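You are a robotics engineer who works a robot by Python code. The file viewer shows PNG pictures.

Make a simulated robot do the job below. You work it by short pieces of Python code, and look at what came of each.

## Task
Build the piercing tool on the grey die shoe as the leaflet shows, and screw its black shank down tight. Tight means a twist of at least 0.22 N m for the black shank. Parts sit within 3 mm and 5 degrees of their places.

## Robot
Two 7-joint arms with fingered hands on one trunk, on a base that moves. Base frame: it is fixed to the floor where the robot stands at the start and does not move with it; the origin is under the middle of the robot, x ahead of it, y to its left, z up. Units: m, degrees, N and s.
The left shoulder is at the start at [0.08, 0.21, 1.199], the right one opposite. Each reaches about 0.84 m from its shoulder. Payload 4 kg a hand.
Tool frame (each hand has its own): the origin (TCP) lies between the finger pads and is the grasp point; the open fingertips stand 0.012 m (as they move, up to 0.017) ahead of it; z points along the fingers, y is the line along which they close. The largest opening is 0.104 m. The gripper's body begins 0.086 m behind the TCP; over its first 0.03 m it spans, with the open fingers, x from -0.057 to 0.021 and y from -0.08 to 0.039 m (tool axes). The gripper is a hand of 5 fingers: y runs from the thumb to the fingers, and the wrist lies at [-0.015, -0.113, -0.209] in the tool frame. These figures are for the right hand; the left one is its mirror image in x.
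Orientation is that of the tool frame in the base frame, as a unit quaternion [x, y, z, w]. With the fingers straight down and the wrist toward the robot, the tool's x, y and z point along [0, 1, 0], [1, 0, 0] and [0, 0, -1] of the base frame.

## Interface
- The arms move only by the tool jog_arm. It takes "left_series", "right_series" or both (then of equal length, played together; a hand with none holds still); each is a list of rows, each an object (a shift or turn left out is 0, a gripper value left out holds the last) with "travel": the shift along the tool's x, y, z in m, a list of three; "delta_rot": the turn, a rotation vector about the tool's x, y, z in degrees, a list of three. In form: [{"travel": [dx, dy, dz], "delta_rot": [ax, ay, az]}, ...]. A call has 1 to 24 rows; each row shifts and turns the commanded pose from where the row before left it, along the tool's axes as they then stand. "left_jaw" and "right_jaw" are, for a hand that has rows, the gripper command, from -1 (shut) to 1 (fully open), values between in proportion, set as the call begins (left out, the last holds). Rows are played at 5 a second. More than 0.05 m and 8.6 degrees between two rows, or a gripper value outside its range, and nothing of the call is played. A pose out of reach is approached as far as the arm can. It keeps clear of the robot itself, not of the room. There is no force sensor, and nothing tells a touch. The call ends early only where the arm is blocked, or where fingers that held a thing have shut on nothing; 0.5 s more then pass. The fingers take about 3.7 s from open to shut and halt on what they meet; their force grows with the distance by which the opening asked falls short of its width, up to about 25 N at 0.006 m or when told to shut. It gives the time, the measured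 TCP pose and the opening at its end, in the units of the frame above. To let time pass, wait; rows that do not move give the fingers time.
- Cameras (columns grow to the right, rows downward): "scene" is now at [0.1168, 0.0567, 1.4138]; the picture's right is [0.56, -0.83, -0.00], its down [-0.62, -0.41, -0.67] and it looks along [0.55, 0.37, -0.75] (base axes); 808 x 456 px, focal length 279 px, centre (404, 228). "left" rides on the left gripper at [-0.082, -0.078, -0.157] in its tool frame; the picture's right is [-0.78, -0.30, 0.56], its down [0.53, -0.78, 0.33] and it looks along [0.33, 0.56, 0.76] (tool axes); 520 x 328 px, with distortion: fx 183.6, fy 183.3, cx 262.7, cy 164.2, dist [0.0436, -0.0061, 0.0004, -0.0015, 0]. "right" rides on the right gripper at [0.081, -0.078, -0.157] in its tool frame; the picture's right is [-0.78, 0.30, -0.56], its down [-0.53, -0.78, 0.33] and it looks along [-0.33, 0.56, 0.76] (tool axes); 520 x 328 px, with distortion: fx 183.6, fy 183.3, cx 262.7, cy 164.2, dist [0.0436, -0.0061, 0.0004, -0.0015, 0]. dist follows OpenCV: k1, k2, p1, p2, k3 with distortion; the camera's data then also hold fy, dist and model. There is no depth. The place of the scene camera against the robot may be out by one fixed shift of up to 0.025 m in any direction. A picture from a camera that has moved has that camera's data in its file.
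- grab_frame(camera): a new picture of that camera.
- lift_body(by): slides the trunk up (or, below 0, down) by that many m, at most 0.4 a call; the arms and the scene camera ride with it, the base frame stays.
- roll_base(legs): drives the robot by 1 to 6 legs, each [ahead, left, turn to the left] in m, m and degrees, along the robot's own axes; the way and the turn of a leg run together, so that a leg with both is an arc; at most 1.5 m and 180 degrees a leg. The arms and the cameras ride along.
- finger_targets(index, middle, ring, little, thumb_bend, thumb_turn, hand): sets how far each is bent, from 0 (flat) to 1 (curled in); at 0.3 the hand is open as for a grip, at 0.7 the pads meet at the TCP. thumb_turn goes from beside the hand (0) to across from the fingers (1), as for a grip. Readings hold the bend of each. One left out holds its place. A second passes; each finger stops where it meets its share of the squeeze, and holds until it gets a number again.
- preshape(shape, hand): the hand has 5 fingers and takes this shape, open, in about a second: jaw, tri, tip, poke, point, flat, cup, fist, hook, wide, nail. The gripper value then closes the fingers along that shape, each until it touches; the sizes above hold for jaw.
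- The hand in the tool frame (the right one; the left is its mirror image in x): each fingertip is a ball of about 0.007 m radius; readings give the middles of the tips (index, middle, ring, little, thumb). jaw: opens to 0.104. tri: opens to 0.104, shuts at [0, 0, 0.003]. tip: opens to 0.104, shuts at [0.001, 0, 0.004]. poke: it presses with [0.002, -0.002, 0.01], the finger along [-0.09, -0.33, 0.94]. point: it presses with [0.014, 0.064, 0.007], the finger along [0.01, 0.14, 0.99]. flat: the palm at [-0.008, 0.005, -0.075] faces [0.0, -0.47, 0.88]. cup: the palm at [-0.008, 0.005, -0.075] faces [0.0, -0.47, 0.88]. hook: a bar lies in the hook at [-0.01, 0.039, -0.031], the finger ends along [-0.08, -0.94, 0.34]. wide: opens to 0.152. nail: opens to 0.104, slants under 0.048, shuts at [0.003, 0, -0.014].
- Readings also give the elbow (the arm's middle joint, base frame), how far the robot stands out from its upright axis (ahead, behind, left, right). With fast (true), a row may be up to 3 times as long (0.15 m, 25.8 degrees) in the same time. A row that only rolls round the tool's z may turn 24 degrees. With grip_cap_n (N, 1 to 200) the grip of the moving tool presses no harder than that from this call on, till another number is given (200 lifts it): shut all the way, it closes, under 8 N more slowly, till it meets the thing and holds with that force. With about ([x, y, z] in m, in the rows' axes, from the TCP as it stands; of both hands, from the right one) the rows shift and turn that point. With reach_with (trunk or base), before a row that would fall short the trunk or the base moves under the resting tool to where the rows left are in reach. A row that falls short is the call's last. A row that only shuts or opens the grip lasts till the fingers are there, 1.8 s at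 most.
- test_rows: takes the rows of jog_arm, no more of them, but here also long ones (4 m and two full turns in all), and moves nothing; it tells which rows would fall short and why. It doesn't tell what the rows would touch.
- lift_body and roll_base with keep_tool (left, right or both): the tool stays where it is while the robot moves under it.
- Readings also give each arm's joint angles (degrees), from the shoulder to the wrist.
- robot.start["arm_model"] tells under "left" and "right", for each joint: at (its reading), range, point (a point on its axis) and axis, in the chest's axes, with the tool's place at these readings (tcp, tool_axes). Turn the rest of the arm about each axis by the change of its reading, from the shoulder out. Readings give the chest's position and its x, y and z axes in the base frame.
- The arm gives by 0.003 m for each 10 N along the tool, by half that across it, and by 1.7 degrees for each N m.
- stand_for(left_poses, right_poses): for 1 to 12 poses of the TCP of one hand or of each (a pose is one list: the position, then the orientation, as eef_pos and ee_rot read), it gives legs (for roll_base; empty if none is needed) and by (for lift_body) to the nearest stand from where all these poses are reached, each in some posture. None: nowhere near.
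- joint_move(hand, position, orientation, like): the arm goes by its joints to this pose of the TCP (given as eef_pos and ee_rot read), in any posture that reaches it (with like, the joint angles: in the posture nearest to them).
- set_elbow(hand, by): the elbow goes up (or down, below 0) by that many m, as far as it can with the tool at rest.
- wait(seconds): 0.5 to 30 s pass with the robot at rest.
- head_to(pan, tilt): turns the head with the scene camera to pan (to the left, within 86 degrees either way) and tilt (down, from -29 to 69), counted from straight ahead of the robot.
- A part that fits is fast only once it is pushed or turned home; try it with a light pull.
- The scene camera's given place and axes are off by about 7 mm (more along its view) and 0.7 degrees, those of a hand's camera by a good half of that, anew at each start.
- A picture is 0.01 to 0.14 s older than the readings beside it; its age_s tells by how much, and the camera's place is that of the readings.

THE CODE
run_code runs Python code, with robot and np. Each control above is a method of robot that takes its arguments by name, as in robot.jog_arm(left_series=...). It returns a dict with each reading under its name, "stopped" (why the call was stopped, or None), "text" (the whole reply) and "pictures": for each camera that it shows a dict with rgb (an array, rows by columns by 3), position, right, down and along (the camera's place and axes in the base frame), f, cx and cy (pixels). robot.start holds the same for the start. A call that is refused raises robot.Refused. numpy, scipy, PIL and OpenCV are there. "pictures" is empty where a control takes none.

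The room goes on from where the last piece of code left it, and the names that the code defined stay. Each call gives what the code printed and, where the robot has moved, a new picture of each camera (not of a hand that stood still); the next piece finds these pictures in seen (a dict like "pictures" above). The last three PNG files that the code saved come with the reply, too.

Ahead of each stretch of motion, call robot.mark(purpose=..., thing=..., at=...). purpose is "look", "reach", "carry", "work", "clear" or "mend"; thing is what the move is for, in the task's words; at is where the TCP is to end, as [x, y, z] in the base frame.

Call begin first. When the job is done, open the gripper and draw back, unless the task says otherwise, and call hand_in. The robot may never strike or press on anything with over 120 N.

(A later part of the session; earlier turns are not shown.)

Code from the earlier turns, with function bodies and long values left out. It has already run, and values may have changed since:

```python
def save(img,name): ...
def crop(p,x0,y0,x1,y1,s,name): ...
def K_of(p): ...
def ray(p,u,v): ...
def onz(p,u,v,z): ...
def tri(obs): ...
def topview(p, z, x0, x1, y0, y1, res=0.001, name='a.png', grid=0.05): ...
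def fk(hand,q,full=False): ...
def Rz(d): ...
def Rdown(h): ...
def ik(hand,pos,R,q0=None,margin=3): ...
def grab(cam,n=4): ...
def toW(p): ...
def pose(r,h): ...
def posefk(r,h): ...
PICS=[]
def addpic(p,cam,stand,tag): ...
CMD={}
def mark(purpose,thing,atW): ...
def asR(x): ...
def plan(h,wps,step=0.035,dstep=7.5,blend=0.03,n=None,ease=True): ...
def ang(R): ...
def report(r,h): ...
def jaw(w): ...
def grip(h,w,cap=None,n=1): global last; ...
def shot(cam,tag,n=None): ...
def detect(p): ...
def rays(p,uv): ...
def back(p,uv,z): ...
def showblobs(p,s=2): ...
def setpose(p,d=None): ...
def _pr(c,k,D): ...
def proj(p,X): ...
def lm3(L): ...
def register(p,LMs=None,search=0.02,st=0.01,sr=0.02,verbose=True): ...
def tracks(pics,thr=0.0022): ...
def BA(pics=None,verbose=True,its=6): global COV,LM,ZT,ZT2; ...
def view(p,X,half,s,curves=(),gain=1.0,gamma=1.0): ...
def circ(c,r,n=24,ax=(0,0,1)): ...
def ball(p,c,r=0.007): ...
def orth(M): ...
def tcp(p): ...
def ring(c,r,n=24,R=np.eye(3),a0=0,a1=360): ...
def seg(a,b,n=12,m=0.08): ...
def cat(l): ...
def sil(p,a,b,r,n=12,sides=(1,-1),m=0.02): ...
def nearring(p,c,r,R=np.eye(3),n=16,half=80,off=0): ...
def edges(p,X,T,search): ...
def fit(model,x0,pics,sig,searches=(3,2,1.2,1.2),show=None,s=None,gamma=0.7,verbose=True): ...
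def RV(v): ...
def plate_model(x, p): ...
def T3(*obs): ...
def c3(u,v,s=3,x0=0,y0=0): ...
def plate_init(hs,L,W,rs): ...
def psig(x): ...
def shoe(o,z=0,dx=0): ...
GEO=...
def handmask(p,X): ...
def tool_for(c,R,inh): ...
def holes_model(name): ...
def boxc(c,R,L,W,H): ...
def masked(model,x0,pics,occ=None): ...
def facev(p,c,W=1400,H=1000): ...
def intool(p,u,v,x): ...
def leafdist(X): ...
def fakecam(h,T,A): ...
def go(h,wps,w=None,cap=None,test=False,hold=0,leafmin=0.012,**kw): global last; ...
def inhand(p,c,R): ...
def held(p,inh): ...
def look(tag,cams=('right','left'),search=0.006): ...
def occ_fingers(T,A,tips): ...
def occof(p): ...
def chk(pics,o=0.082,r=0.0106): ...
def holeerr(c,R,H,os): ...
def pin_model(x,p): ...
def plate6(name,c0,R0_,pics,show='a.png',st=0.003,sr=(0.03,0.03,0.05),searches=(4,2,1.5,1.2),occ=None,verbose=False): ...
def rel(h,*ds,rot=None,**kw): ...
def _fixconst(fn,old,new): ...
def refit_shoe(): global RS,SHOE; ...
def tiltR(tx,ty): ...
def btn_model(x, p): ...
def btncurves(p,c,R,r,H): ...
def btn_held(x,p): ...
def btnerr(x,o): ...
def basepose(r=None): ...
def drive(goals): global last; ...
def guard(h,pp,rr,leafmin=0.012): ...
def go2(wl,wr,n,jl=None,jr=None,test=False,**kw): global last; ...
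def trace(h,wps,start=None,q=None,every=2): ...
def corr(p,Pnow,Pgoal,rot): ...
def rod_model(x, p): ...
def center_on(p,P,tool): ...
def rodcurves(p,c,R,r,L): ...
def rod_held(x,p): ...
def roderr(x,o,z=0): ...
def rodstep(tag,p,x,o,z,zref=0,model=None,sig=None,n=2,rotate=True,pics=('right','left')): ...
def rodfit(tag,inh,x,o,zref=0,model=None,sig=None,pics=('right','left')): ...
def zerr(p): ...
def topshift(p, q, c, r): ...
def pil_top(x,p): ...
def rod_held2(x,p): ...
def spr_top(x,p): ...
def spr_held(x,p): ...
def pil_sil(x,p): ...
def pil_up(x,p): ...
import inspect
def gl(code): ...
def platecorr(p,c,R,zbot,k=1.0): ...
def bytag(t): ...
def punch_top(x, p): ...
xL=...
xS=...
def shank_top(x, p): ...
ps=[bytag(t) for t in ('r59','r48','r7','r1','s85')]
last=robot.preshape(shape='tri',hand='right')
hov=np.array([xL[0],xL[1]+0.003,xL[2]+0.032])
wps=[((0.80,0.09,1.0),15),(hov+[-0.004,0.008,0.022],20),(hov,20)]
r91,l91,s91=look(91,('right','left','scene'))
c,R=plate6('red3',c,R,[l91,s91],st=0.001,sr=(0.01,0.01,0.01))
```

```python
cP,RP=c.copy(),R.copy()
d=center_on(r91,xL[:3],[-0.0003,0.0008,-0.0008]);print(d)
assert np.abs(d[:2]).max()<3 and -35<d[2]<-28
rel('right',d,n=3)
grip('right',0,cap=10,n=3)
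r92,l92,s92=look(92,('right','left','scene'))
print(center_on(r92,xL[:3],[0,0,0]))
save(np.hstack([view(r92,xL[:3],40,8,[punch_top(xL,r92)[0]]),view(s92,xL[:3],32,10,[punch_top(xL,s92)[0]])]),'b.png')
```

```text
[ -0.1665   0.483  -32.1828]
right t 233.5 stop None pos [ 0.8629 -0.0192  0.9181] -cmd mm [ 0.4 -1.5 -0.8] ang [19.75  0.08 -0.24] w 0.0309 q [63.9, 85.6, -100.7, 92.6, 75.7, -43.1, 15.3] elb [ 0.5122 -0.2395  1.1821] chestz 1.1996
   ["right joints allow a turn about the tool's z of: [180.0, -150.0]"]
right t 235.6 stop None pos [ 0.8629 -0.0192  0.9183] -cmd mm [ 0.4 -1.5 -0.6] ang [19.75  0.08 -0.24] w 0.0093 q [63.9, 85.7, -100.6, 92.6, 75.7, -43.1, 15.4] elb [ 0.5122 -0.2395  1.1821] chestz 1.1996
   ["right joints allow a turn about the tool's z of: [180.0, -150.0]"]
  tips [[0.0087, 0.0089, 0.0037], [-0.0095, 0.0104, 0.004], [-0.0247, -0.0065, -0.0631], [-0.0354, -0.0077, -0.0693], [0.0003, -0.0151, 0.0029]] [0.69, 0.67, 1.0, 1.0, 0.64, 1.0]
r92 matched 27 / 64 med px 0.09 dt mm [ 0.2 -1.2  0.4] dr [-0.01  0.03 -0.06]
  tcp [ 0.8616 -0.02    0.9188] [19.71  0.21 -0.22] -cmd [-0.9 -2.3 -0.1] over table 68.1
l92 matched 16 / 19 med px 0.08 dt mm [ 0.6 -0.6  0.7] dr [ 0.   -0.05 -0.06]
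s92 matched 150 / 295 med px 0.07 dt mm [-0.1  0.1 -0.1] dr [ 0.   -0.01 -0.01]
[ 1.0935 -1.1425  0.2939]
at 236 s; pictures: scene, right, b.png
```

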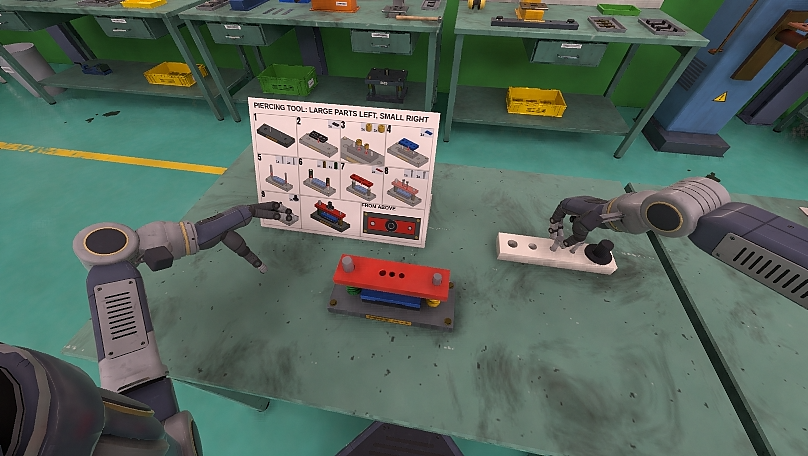

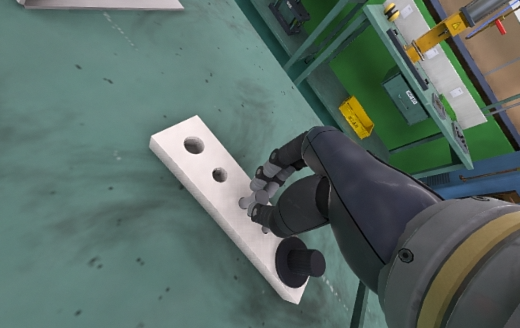

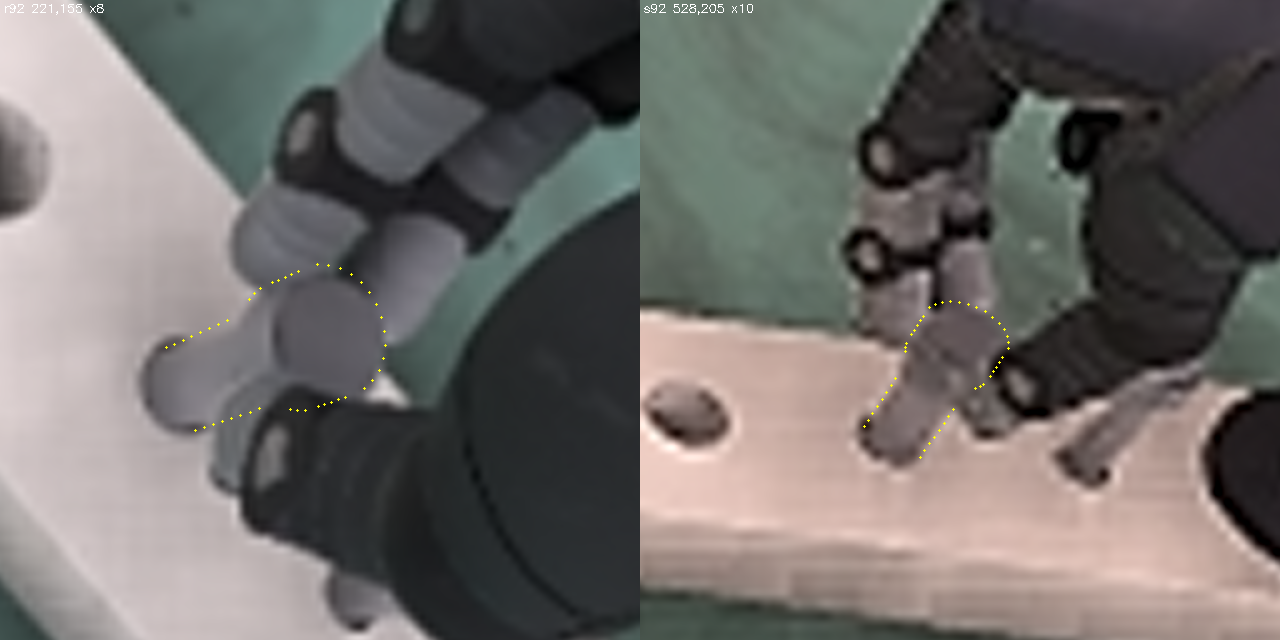

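```python
def plate(o,z=0,dx=0): return cP+RP@np.array([dx,o,0])+[0,0,z]
mark('carry','large punch',plate(0.018,0.012))
rel('right',[0.3,-0.3,32],n=4,ease=False)
p0=CMD['right'][0]
hov=plate(0.018,0.074)+[-0.0008,0,0]
wps=[(p0+[-0.003,0.006,0.025],20),((0.80,0.12,1.05),26),((0.715,0.31,1.05),34),(hov,35)]
go('right',wps,step=0.035)
r93,l93,s93=look(93,('right','left','scene'))
T_,A_=tcp(r93)
save(np.hstack([view(r93,T_-[0,0,0.04],40,7),view(l93,T_-[0,0,0.06],40,7),view(s93,T_-[0,0,0.05],40,7)]),'b.png')
```

```text
right t 236.9 stop None pos [ 0.8623 -0.0196  0.9517] -cmd mm [-0.5 -1.6  0.8] ang [19.75  0.08 -0.24] w 0.0084 q [64.2, 90.3, -97.6, 94.0, 80.7, -45.9, 14.9] elb [ 0.5117 -0.2406  1.1973] chestz 1.1964
   ["right joints allow a turn about the tool's z of: [180.0, -150.0]"]
right t 240.8 stop None pos [0.6967 0.3393 1.027 ] -cmd mm [-1.2 -0.  -0.4] ang [34.53  0.14  0.18] w 0.0087 q [10.5, 101.2, -89.7, 109.7, 65.7, -72.2, 71.9] elb [ 0.6814 -0.0307  1.2579] chestz 1.2004
   ["right joints allow a turn about the tool's z of: [120.0, -190.0]"]
r93 matched 41 / 73 med px 0.05 dt mm [ 0.6  1.  -0.7] dr [ 0.06 -0.07 -0.02]
  tcp [0.6979 0.3385 1.0272] [34.63  0.26  0.21] -cmd [ 0.1 -0.8 -0.2] over table 176.6
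l93 matched 16 / 17 med px 0.06 dt mm [ 0.9 -0.6  0.4] dr [-0.04 -0.05 -0.01]
s93 matched 127 / 263 med px 0.06 dt mm [ 0.1  0.1 -0.1] dr [ 0.    0.   -0.01]
at 241 s; pictures: scene, right, b.png
```

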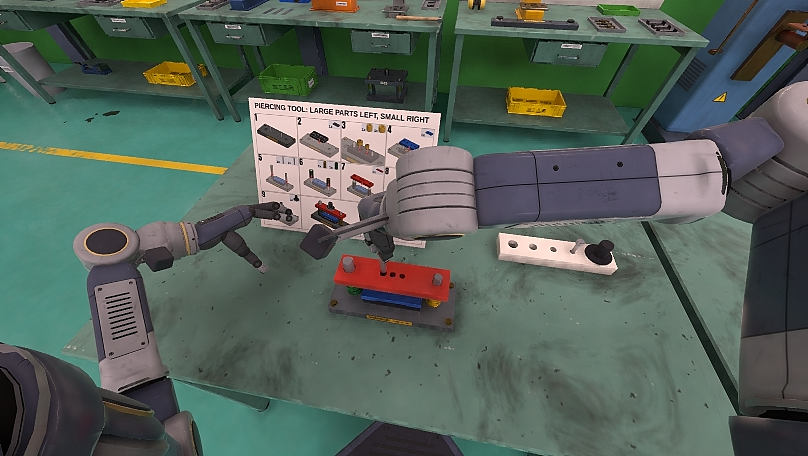

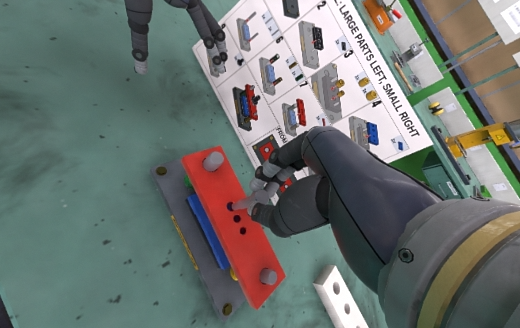

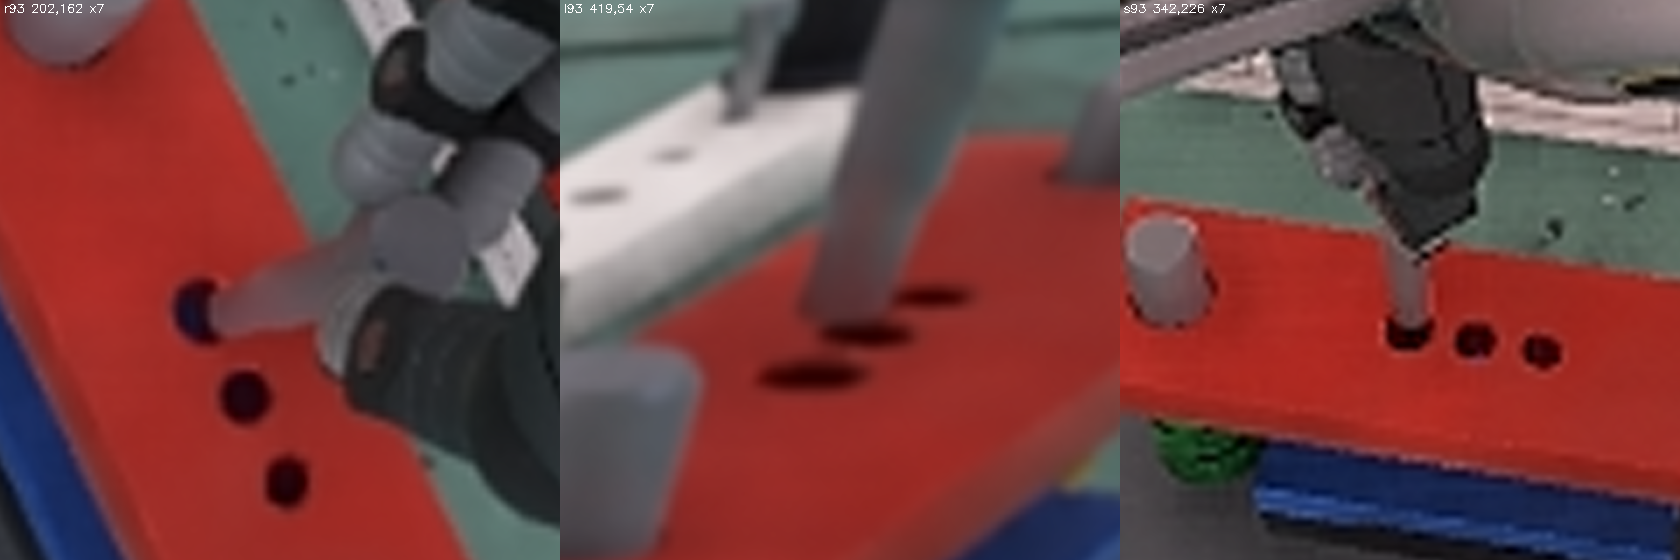

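```python
def punch_held(x,p):
    # bottom xyz, tilt, shaft r, length, head r, tip r
    R=tiltR(x[3],x[4]);b=x[:3];z=R[:,2];c=b+z*x[6]
    l=[sil(p,b+z*0.002,b+z*0.011,x[8],8),nearring(p,b+z*0.0007,x[8],R,8,60),sil(p,b+z*0.019,b+z*{'right':0.036,'left':0.046,'scene':0.026}[p['cam']],x[5],10)]
    if p['cam']=='right': l.append(ring(c,x[7],20,R))
    return cat(l)
def perr(x,o): print('  tip - hole mm',np.round((x[:3]-plate(o))*1000,2),'tilt',np.degrees(x[3:5]).round(2),'head',np.round((x[:3]+tiltR(*x[3:5])[:,2]*x[6]-plate(o))*1000,2))
GEO['red2']=(0.104,0.028,0.018,[(0,0.0048),(-0.018,0.0045)])
c,R=plate6('red2',cP,RP,[r93,l91,s91],st=0.001,sr=(0.01,0.01,0.01),occ=lambda p,X:occof(r93)(p,X) if p['cam']=='right' else False,show='b.png')
cP,RP=c.copy(),R.copy()
x=fit(punch_held,np.r_[T_-[0,0,0.0635],0,0,0.006,0.064,0.008,0.005],[r93,l93,s93],[.002,.002,.003,.03,.03,.0005,.002,.0005,.0007],searches=(3,2,1.5,1.2),show='a.png');perr(x,0.018)
```

```text
red2 top centre [0.6981 0.3215 0.9535] yaw,tx,ty [-1.42 -0.06 -0.12]
 x [698.14 337.66 962.46  14.98   9.37   5.76  64.56   9.1    4.68] 
 sd [0.12 0.1  0.22 3.88 5.5  0.06 0.53 0.14 0.07] med px [0.1, 0.39, 0.19]
  tip - hole mm [-0.37 -1.86  9.  ] tilt [0.86 0.54] head [ 0.23 -2.83 73.55]
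at 241 s; pictures: b.png, a.png
```

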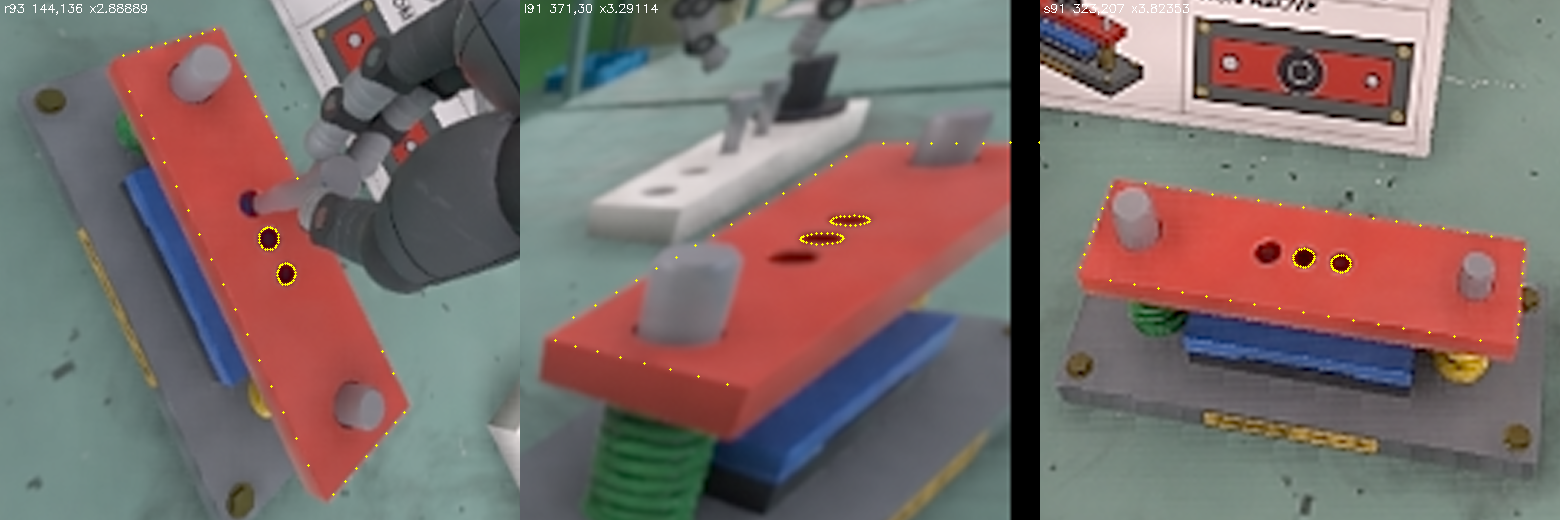

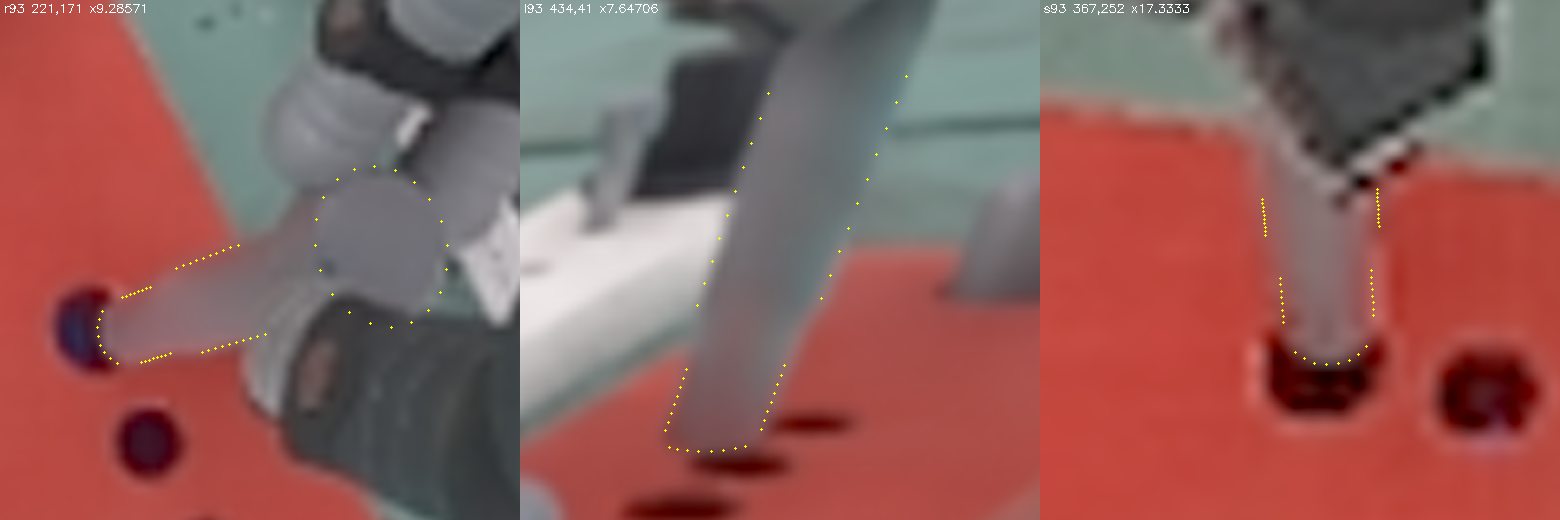

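```python
x=fit(punch_held,np.r_[x[:7],0.0079,x[8]],[r93,l93,s93],[.002,.002,.003,.03,.03,.0005,.002,.0001,.0007],searches=(1.2,1.0,1.0));perr(x,0.018)
def pstep(tag,p,x,o,z,first=None,n=3,k=0.8,model=None,sig=None,dofit=True):
    inh=inhand(p,x[:3],tiltR(*x[3:5]));rot=np.r_[-np.degrees(x[3:5]),0]*k
    d=corr(p,x[:3],plate(o,z),rot);print('  move',d,rot);assert np.abs(d[:2]).max()<7 and -60<d[2]<5
    if first: rel('right',[d[0],d[1],-first],[0,0,d[2]+first],rot=rot,n=n,ease=True)
    else: rel('right',d,rot=rot,n=n,ease=False)
    ps=look(tag,('right','left','scene'));b,R=held(ps[0],inh);ax=R[:,2];x=np.r_[b,-ax[1],ax[0],x[5:]];print('  predicted');perr(x,o);print('  zerr',zerr(ps[0]))
    return ps,x
(r94,l94,s94),x94=pstep(94,r93,x,0.018,-0.008,first=4,n=4)
save(np.hstack([view(p,plate(0.018,0.012),35,8,[punch_held(x94,p)[0],ring(plate(0.018),0.0062)[0]]) for p in (r94,l94,s94)]),'a.png')
```

```text
x [698.12 337.78 962.57  22.32   9.9    5.76  65.8    8.05   4.68] 
 sd [0.12 0.11 0.21 4.41 5.68 0.06 0.53 0.15 0.07] med px [0.14, 0.25, 0.16]
  tip - hole mm [-0.39 -1.74  9.12] tilt [1.28 0.57] head [ 0.27 -3.2  74.89]
  move [ -0.1264   2.8904 -17.1429] [-1.0232 -0.4538  0.    ]
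right t 241.9 stop None pos [0.6986 0.3421 1.0102] -cmd mm [ 0.8 -0.1 -0.1] ang [34.68 -1.01 -0.37] w 0.0087 q [8.4, 99.6, -92.4, 108.9, 62.8, -72.3, 72.9] elb [ 0.6859 -0.0208  1.251 ] chestz 1.2004
   ["right joints allow a turn about the tool's z of: [130.0, -200.0]"]
r94 matched 38 / 62 med px 0.07 dt mm [ 0.2 -0.   0.2] dr [ 0.02 -0.04 -0.01]
  tcp [0.6989 0.3417 1.0102] [34.69 -1.08 -0.4 ] -cmd [ 1.1 -0.4 -0.1] over table 159.5
l94 matched 17 / 18 med px 0.05 dt mm [ 0.9 -0.6  0.6] dr [-0.03 -0.04 -0.  ]
s94 matched 122 / 248 med px 0.06 dt mm [ 0.1  0.  -0.1] dr [ 0.01 -0.   -0.  ]
  predicted
  tip - hole mm [ 1.26 -0.02 -7.92] tilt [-0.06 -0.04] head [ 1.21  0.05 57.88]
  zerr -0.09048383651522052
at 242 s; pictures: scene, right, a.png
```

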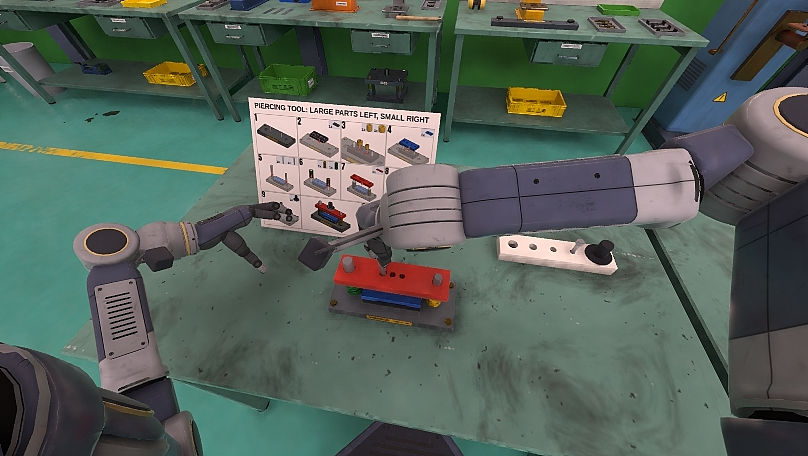

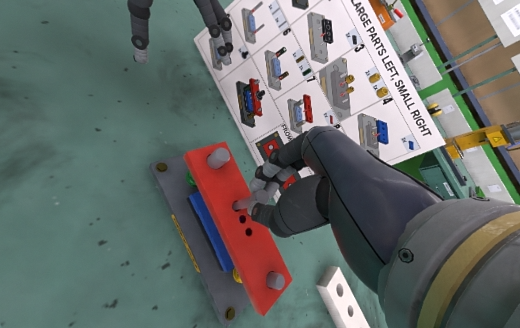

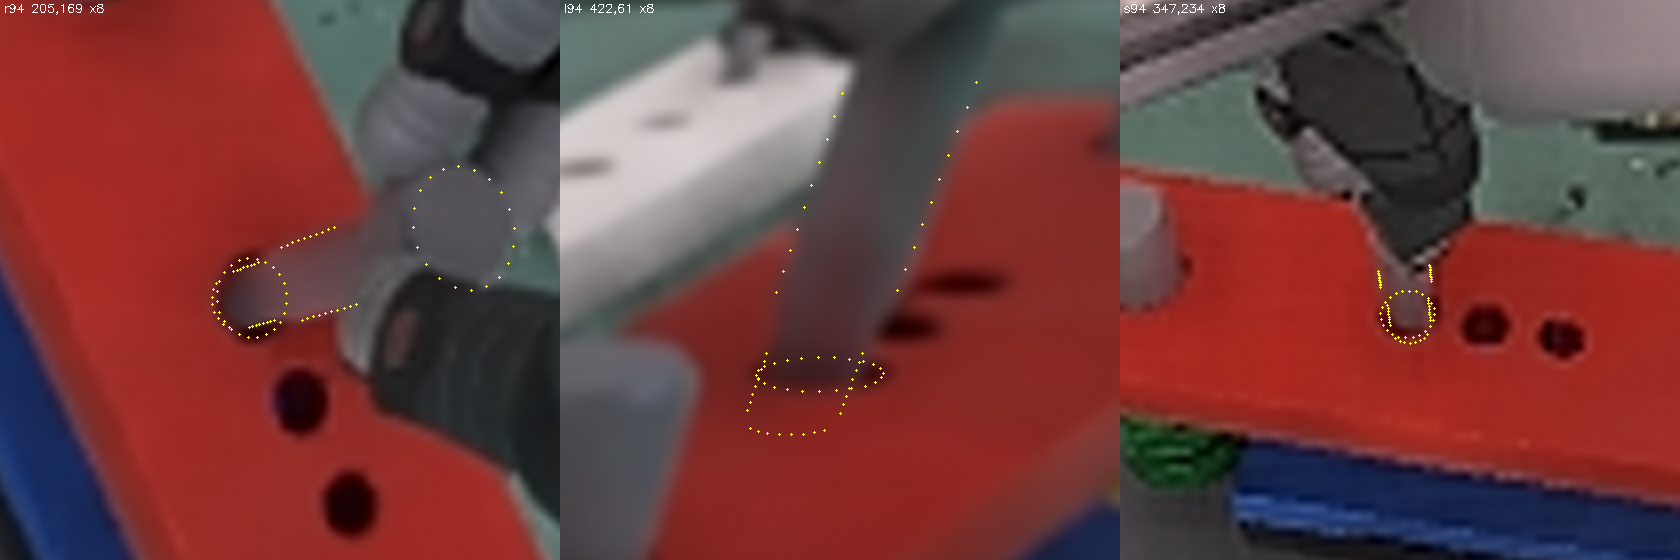

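```python
def pcheck(tag,inh,x,o):
    ps=look(tag,('right','left','scene'));b,R=held(ps[0],inh);ax=R[:,2];x=np.r_[b,-ax[1],ax[0],x[5:]];perr(x,o);print('  zerr',zerr(ps[0]))
    save(np.hstack([view(p,plate(o,0.012),35,8,[punch_held(x,p)[0],ring(plate(o),0.0062 if o>0 else 0.0045)[0]]) for p in ps]),'a.png');return ps,x
inL=inhand(r94,x94[:3],tiltR(*x94[3:5]))
rel('right',[-0.8,0,-3],[0,0,-17],n=5)
(r95,l95,s95),x95=pcheck(95,inL,x94,0.018)
```

```text
right t 243.4 stop None pos [0.6969 0.3412 0.9896] -cmd mm [-0.1 -0.9 -0.7] ang [34.68 -1.01 -0.37] w 0.0075 q [8.2, 98.0, -95.4, 109.3, 59.7, -70.6, 74.8] elb [ 0.6865 -0.0203  1.2454] chestz 1.2005
   ["right joints allow a turn about the tool's z of: [130.0, -210.0]"]
r95 matched 34 / 55 med px 0.06 dt mm [ 0.3 -0.2 -0.6] dr [-0.06 -0.04 -0.03]
  tcp [0.698  0.3409 0.9901] [34.69 -0.99 -0.4 ] -cmd [ 1.1 -1.3 -0.2] over table 139.4
l95 matched 17 / 20 med px 0.05 dt mm [ 0.9 -0.6  0.6] dr [-0.03 -0.04 -0.  ]
s95 matched 123 / 255 med px 0.07 dt mm [ 0.  -0.  -0.1] dr [ 0.01 -0.    0.  ]
  tip - hole mm [  0.41  -0.75 -28.03] tilt [ 0.03 -0.04] head [ 0.36 -0.78 37.76]
  zerr -0.2025321804853819
at 243 s; pictures: scene, right, a.png
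```

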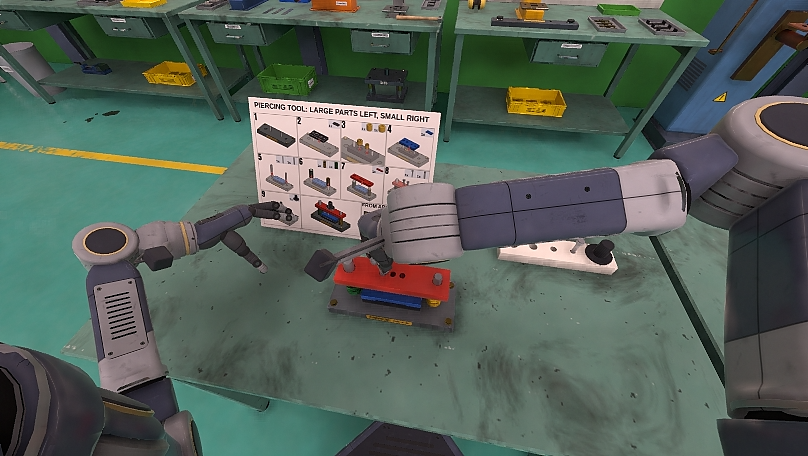

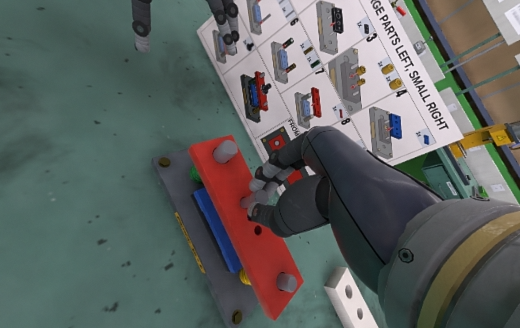

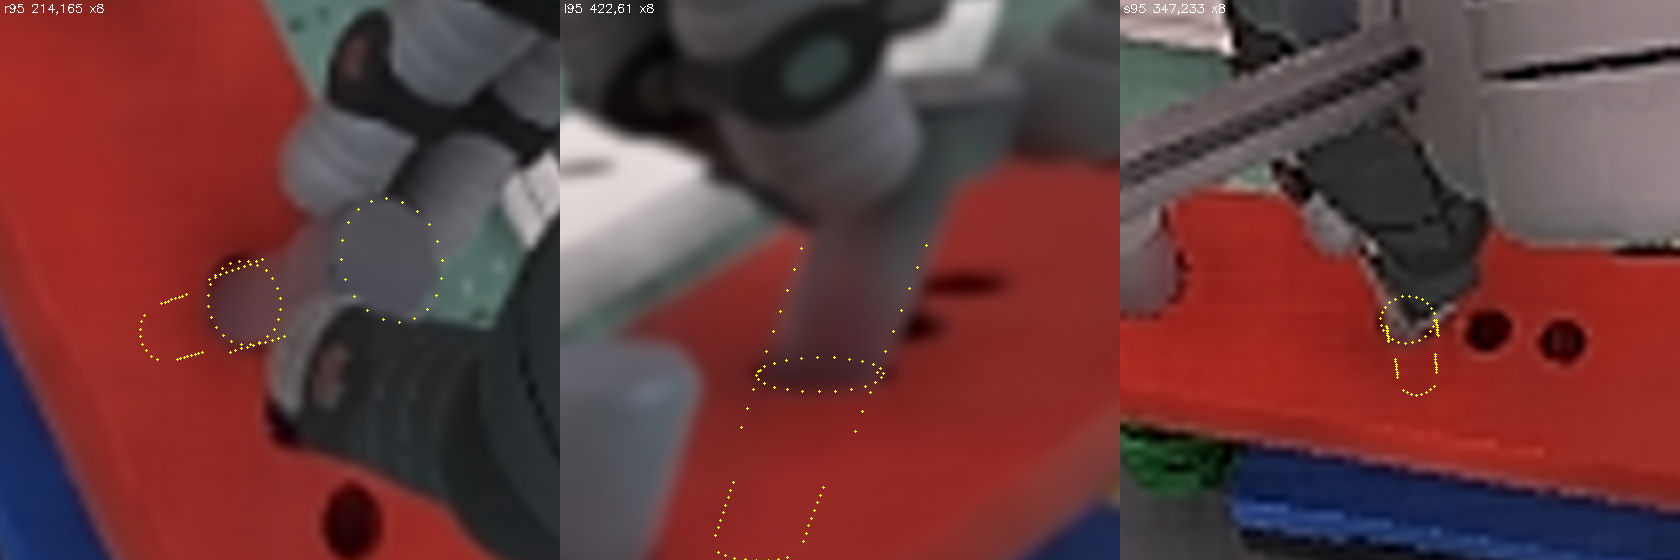

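```python
print(GEO['blue'])
c,R=plate6('red2',cP,RP,[r95,l95,s95],st=0.001,sr=(0.02,0.02,0.01),occ=occof(r95),show='b.png')
print((c-cP)*1000);holeerr(c,R,0.018,(0.082,0.018,-0.018,-0.082))
print('tip vs blue hole',(x95[:3]-shoe(0.018,0.03))*1000)
print(last['right_fingertips'])
def punch_up(x,p):
    R=tiltR(x[3],x[4]);b=x[:3];z=R[:,2];c=b+z*x[6];s0_=cP[2]-x95[2]+0.004
    l=[sil(p,b+z*s0_,b+z*{'right':0.044,'left':0.05}[p['cam']],x[5],12)]
    if p['cam']=='right': l.append(ring(c,x[7],20,R))
    return cat(l)
xx=fit(masked(punch_up,x95,[r95,l95],occof(r95)),x95,[r95,l95],[.001,.001,.0005,.02,.02,.0001,0,0,0],searches=(1.5,1.2,1.0),show='a.png');perr(xx,0.018)
```

```text
(0.058, 0.028, 0.014, [(0.044, 0.005), (0.018, 0.0054), (-0.018, 0.003), (-0.044, 0.004)])
  red2 top centre [0.698  0.3215 0.9534] yaw,tx,ty [-1.24 -0.   -0.01]
[-0.1076 -0.0663 -0.0725]
  hole 0.082 bottom - target mm [ 0.41 -0.2  60.05]
  hole 0.018 bottom - target mm [ 0.04 -0.19 60.05]
  hole -0.018 bottom - target mm [-0.17 -0.19 60.06]
  hole -0.082 bottom - target mm [-0.53 -0.18 60.06]
tip vs blue hole [ 0.6085 -0.8723 20.0741]
[[0.0088, 0.0082, 0.0035], [-0.0078, 0.0107, 0.0036], [-0.0249, -0.0041, -0.0663], [-0.0373, -0.0047, -0.0696], [-0.0001, -0.0153, 0.0029]]
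 x [698.13 339.08 925.44  -2.06  -1.12   5.83  65.8    8.05   4.68] 
 sd [ 0.52  0.42  0.39  8.8  11.37  0.09  0.    0.    0.  ] med px [0.15, 0.21]
  tip - hole mm [ -0.38  -0.44 -28.02] tilt [-0.12 -0.06] head [-0.45 -0.3  37.78]
at 243 s; pictures: b.png, a.png
```

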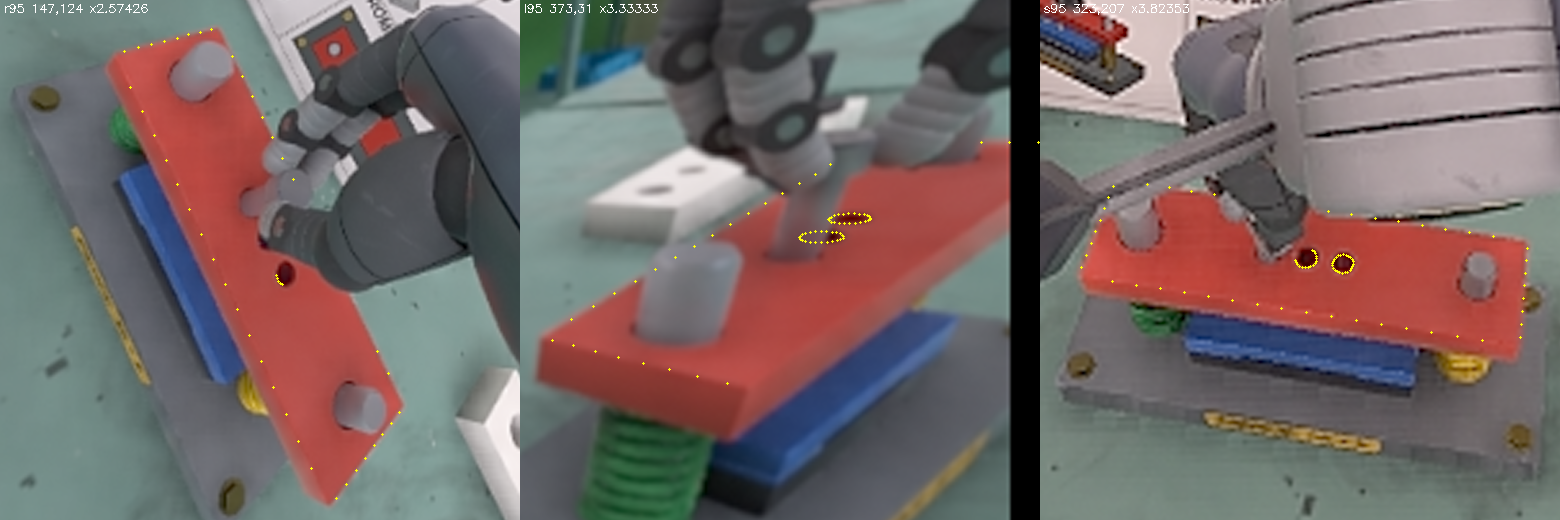

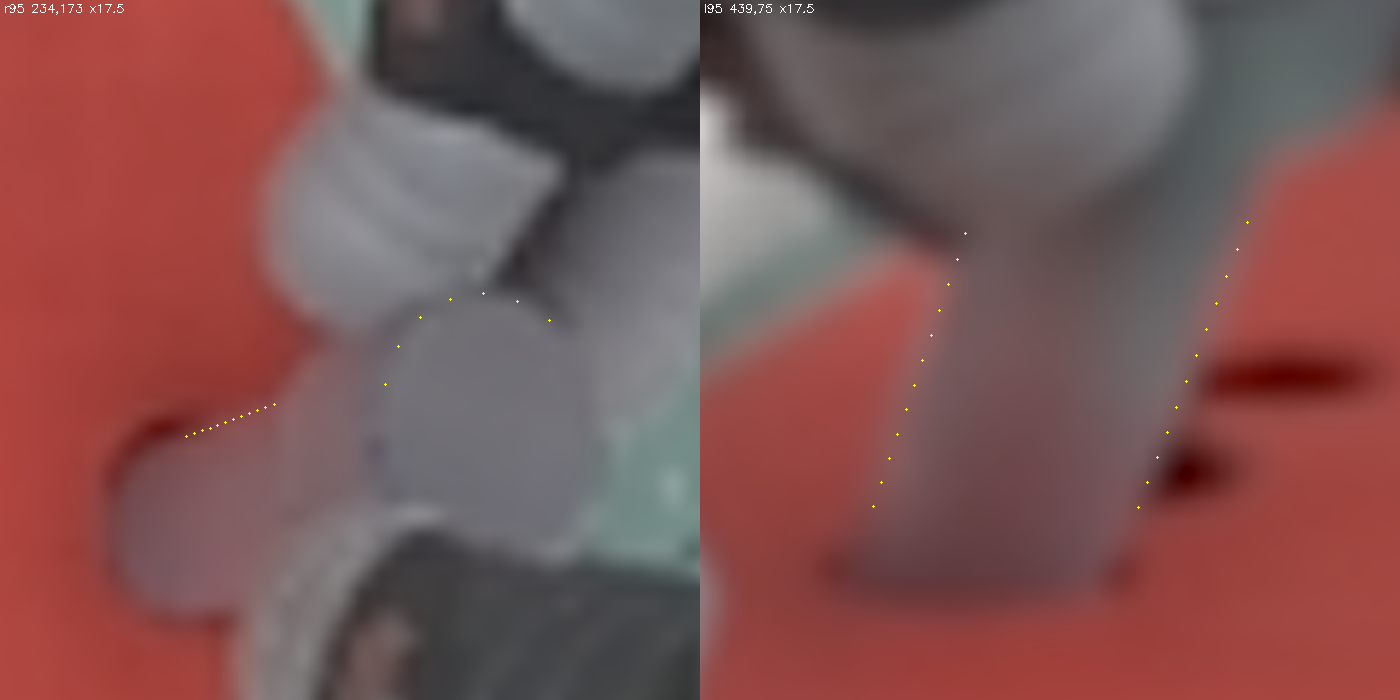

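```python
cP,RP=c.copy(),R.copy()
rel('right',[0.1,0.5,-8],[0,0,-16],n=5)
(r96,l96,s96),x96=pcheck(96,inL,x95,0.018)
print((tcp(r96)[0]-plate(0.018))*1000)
```

```text
right t 244.7 stop None pos [0.6968 0.3421 0.9661] -cmd mm [-0.3 -0.6 -0.2] ang [34.68 -1.01 -0.37] w 0.0085 q [7.7, 94.8, -98.5, 109.1, 55.3, -69.5, 76.5] elb [ 0.6889 -0.0181  1.2265] chestz 1.2005
   ["right joints allow a turn about the tool's z of: [120.0, -210.0]"]
r96 matched 28 / 49 med px 0.07 dt mm [ 1.1  0.6 -0.4] dr [-0.02 -0.   -0.02]
  tcp [0.6975 0.3414 0.9663] [34.72 -1.   -0.37] -cmd [ 0.5 -1.3 -0. ] over table 115.6
l96 matched 16 / 19 med px 0.05 dt mm [ 0.9 -0.7  0.4] dr [-0.04 -0.05 -0.01]
s96 matched 118 / 246 med px 0.06 dt mm [-0.1 -0.1 -0.1] dr [ 0.01 -0.01 -0.  ]
  tip - hole mm [  0.05  -0.21 -51.78] tilt [ 0.02 -0.01] head [ 0.04 -0.23 14.01]
  zerr -0.004674905631274484
[-0.8016  1.9263 12.8597]
at 245 s; pictures: scene, right, a.png
```

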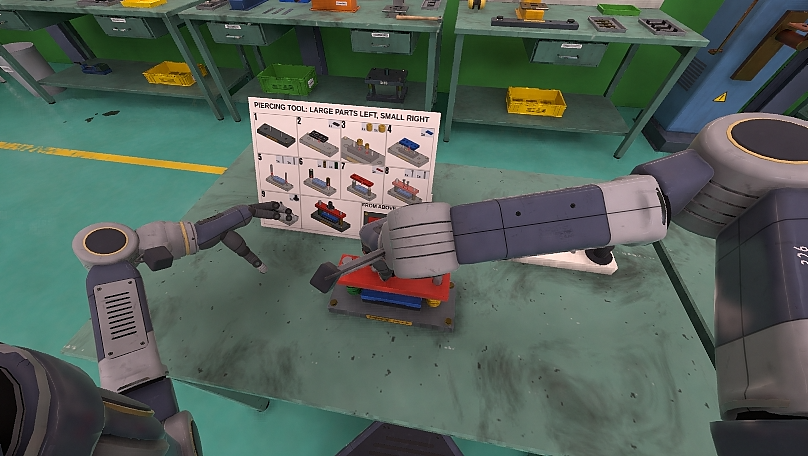

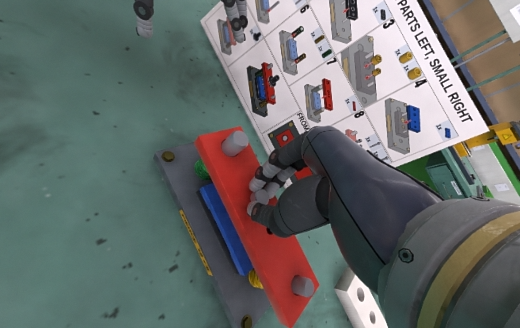

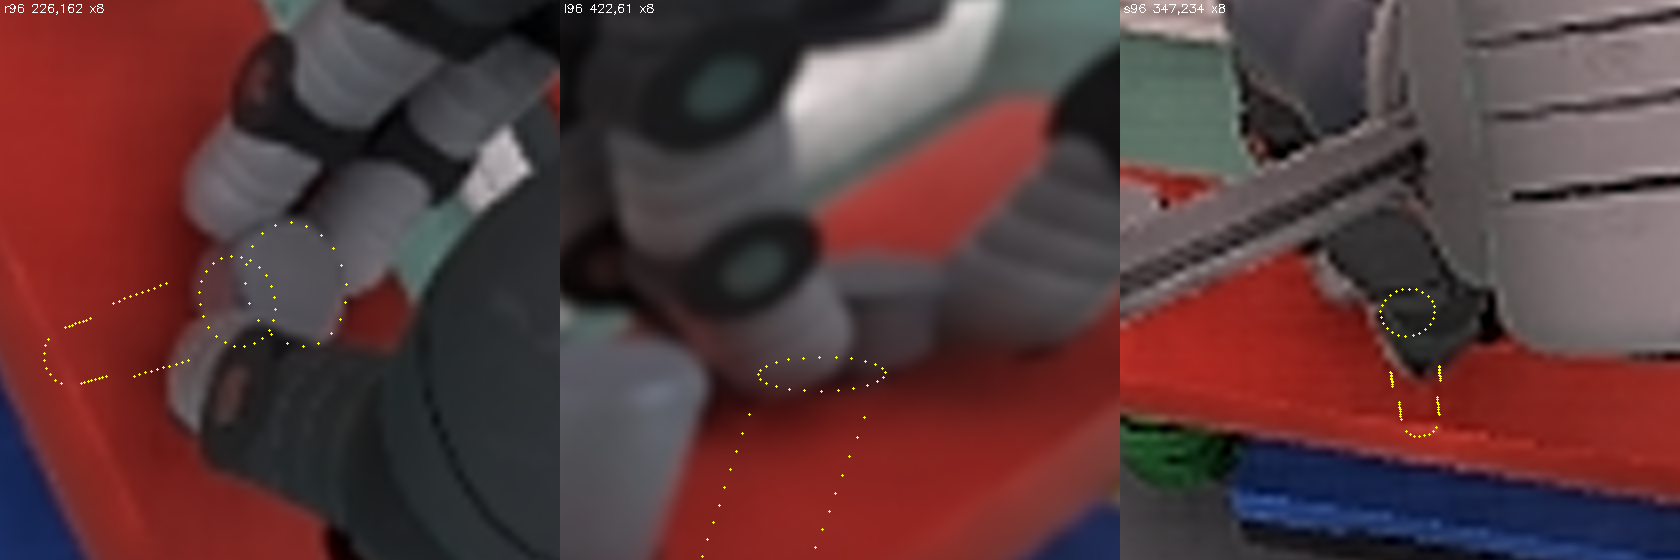

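```python
mark('clear','large punch',CMD['right'][0]+[0,0,0.04])
grip('right',0.028,n=2)
mark('reach','small punch',xS[:3])
p0=CMD['right'][0]
hov=np.array([xS[0],xS[1]+0.0025,xS[2]+0.030])
wps=[(p0+[0,0,0.04],34),((0.735,0.25,1.02),30),((0.82,0.03,1.0),22),(hov+[-0.004,0.008,0.022],20),(hov,20)]
go('right',wps,step=0.04,blend=0.02)
r97,l97,s97=look(97,('right','left','scene'))
print(center_on(r97,xS[:3],[-0.0003,0.0,0]))
cv_=[ring(plate(0.018,0.010),0.008)[0],ring(plate(0.018,0.0),0.008)[0],ring(plate(-0.018,0.0),0.0045)[0]]
save(np.hstack([view(r97,xS[:3],35,8,[punch_top(xS,r97)[0]]),view(l97,plate(0.01),28,10,cv_),view(s97,plate(0.01),28,10,cv_)]),'b.png')
```

```text
right t 246.4 stop None pos [0.6971 0.342  0.9665] -cmd mm [ 0.  -0.7  0.2] ang [34.79 -1.08 -0.46] w 0.0257 q [7.7, 94.9, -98.4, 109.1, 55.3, -69.5, 76.4] elb [ 0.6889 -0.0181  1.2265] chestz 1.2005
   ["right joints allow a turn about the tool's z of: [120.0, -210.0]"]
  tips [[0.0085, 0.0212, 0.0041], [-0.0093, 0.0201, 0.0035], [-0.0246, -0.0069, -0.0557], [-0.0357, -0.0081, -0.0638], [-0.0006, -0.0225, 0.0031]] [0.59, 0.59, 0.95, 0.97, 0.6, 1.0]
right t 250.3 stop None pos [ 0.8581 -0.0643  0.9489] -cmd mm [-3.7 -3.5  0.4] ang [19.9   0.08  0.08] w 0.0257 q [69.0, 86.7, -95.0, 90.1, 84.9, -47.9, 3.0] elb [ 0.4874 -0.2486  1.184 ] chestz 1.1999
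   ["right joints allow a turn about the tool's z of: [190.0, -120.0]"]
r97 matched 38 / 87 med px 0.13 dt mm [-1.1  0.7  0.1] dr [0.14 0.01 0.01]
  tcp [ 0.8598 -0.0643  0.949 ] [19.92  0.13 -0.02] -cmd [-1.9 -3.6  0.5] over table 98.3
l97 matched 16 / 19 med px 0.07 dt mm [ 1.  -0.5  0.9] dr [ 0.01 -0.05 -0.11]
s97 matched 163 / 313 med px 0.07 dt mm [ 0.1  0.  -0. ] dr [ 0.   -0.01 -0.  ]
[  1.8472   1.3328 -30.5047]
at 250 s; pictures: scene, right, b.png
```

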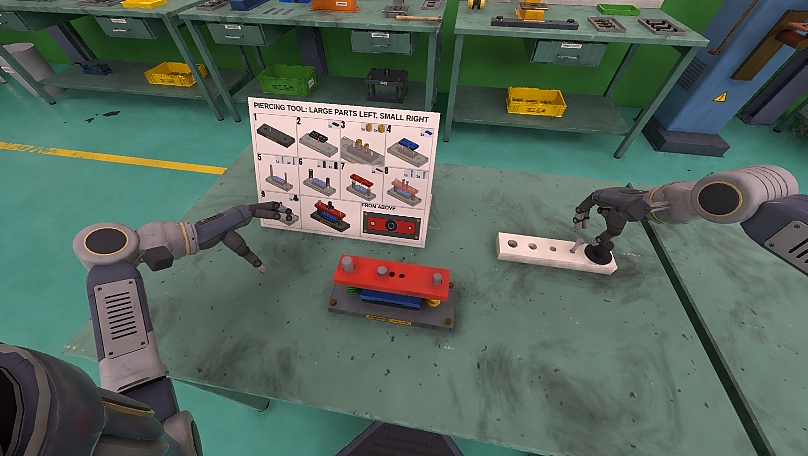

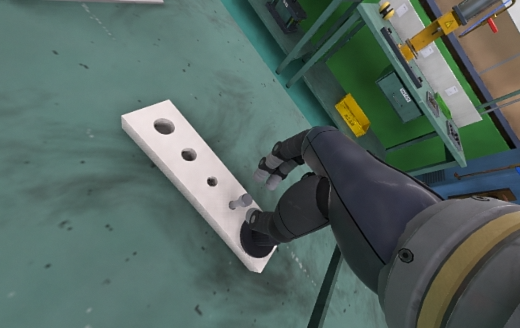

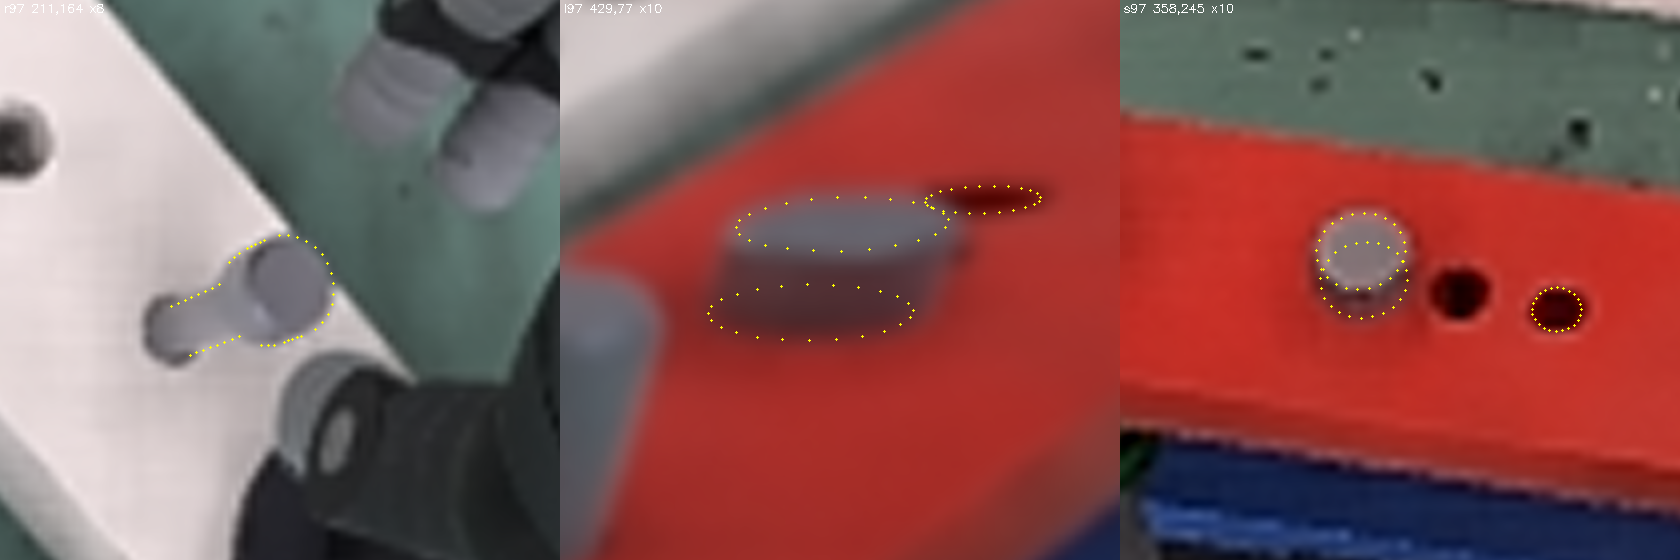

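```python
d=center_on(r97,xS[:3]+[0.0004,-0.0004,0],[-0.0003,-0.0003,-0.0008]);print(d)
assert np.abs(d[:2]).max()<4 and -35<d[2]<-28
rel('right',d+[-0.3,-0.6,0],n=3)
grip('right',0,cap=10,n=3)
r98,l98,s98=look(98,('right','left','scene'))
print(center_on(r98,xS[:3],[0,0,0]))
save(np.hstack([view(r98,xS[:3],40,8,[punch_top(xS,r98)[0]]),view(s98,xS[:3],32,10,[punch_top(xS,s98)[0]])]),'b.png')
```

```text
[  2.5295   1.0368 -31.3044]
right t 251.3 stop None pos [ 0.8628 -0.0626  0.9168] -cmd mm [-1.2 -2.3 -0.4] ang [19.9   0.08  0.08] w 0.0257 q [68.1, 82.8, -97.4, 88.4, 81.2, -45.4, 3.0] elb [ 0.49   -0.2463  1.1648] chestz 1.1998
   ["right joints allow a turn about the tool's z of: [190.0, -120.0]"]
right t 253.2 stop None pos [ 0.8626 -0.0625  0.9169] -cmd mm [-1.4 -2.2 -0.3] ang [19.9   0.16  0.16] w 0.0064 q [68.1, 82.8, -97.5, 88.5, 81.2, -45.4, 3.0] elb [ 0.49   -0.2463  1.1648] chestz 1.1998
   ["right joints allow a turn about the tool's z of: [190.0, -120.0]"]
  tips [[0.0083, 0.0089, 0.0046], [-0.0094, 0.0099, 0.0041], [-0.0243, -0.0072, -0.0635], [-0.0358, -0.0071, -0.0686], [-0.0001, -0.0119, 0.0025]] [0.68, 0.68, 1.0, 1.0, 0.67, 1.0]
r98 matched 29 / 83 med px 0.13 dt mm [ 0.5 -0.5  0.8] dr [-0.04 -0.04 -0.04]
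  tcp [ 0.8627 -0.0625  0.917 ] [19.91  0.21  0.09] -cmd [-1.3 -2.2 -0.2] over table 66.3
l98 matched 16 / 20 med px 0.07 dt mm [ 1.  -0.4  0.9] dr [ 0.   -0.05 -0.1 ]
s98 matched 159 / 317 med px 0.07 dt mm [ 0.   0.1 -0. ] dr [ 0.   -0.01 -0.  ]
[-0.9527 -0.7541  1.545 ]
at 253 s; pictures: scene, right, b.png
```

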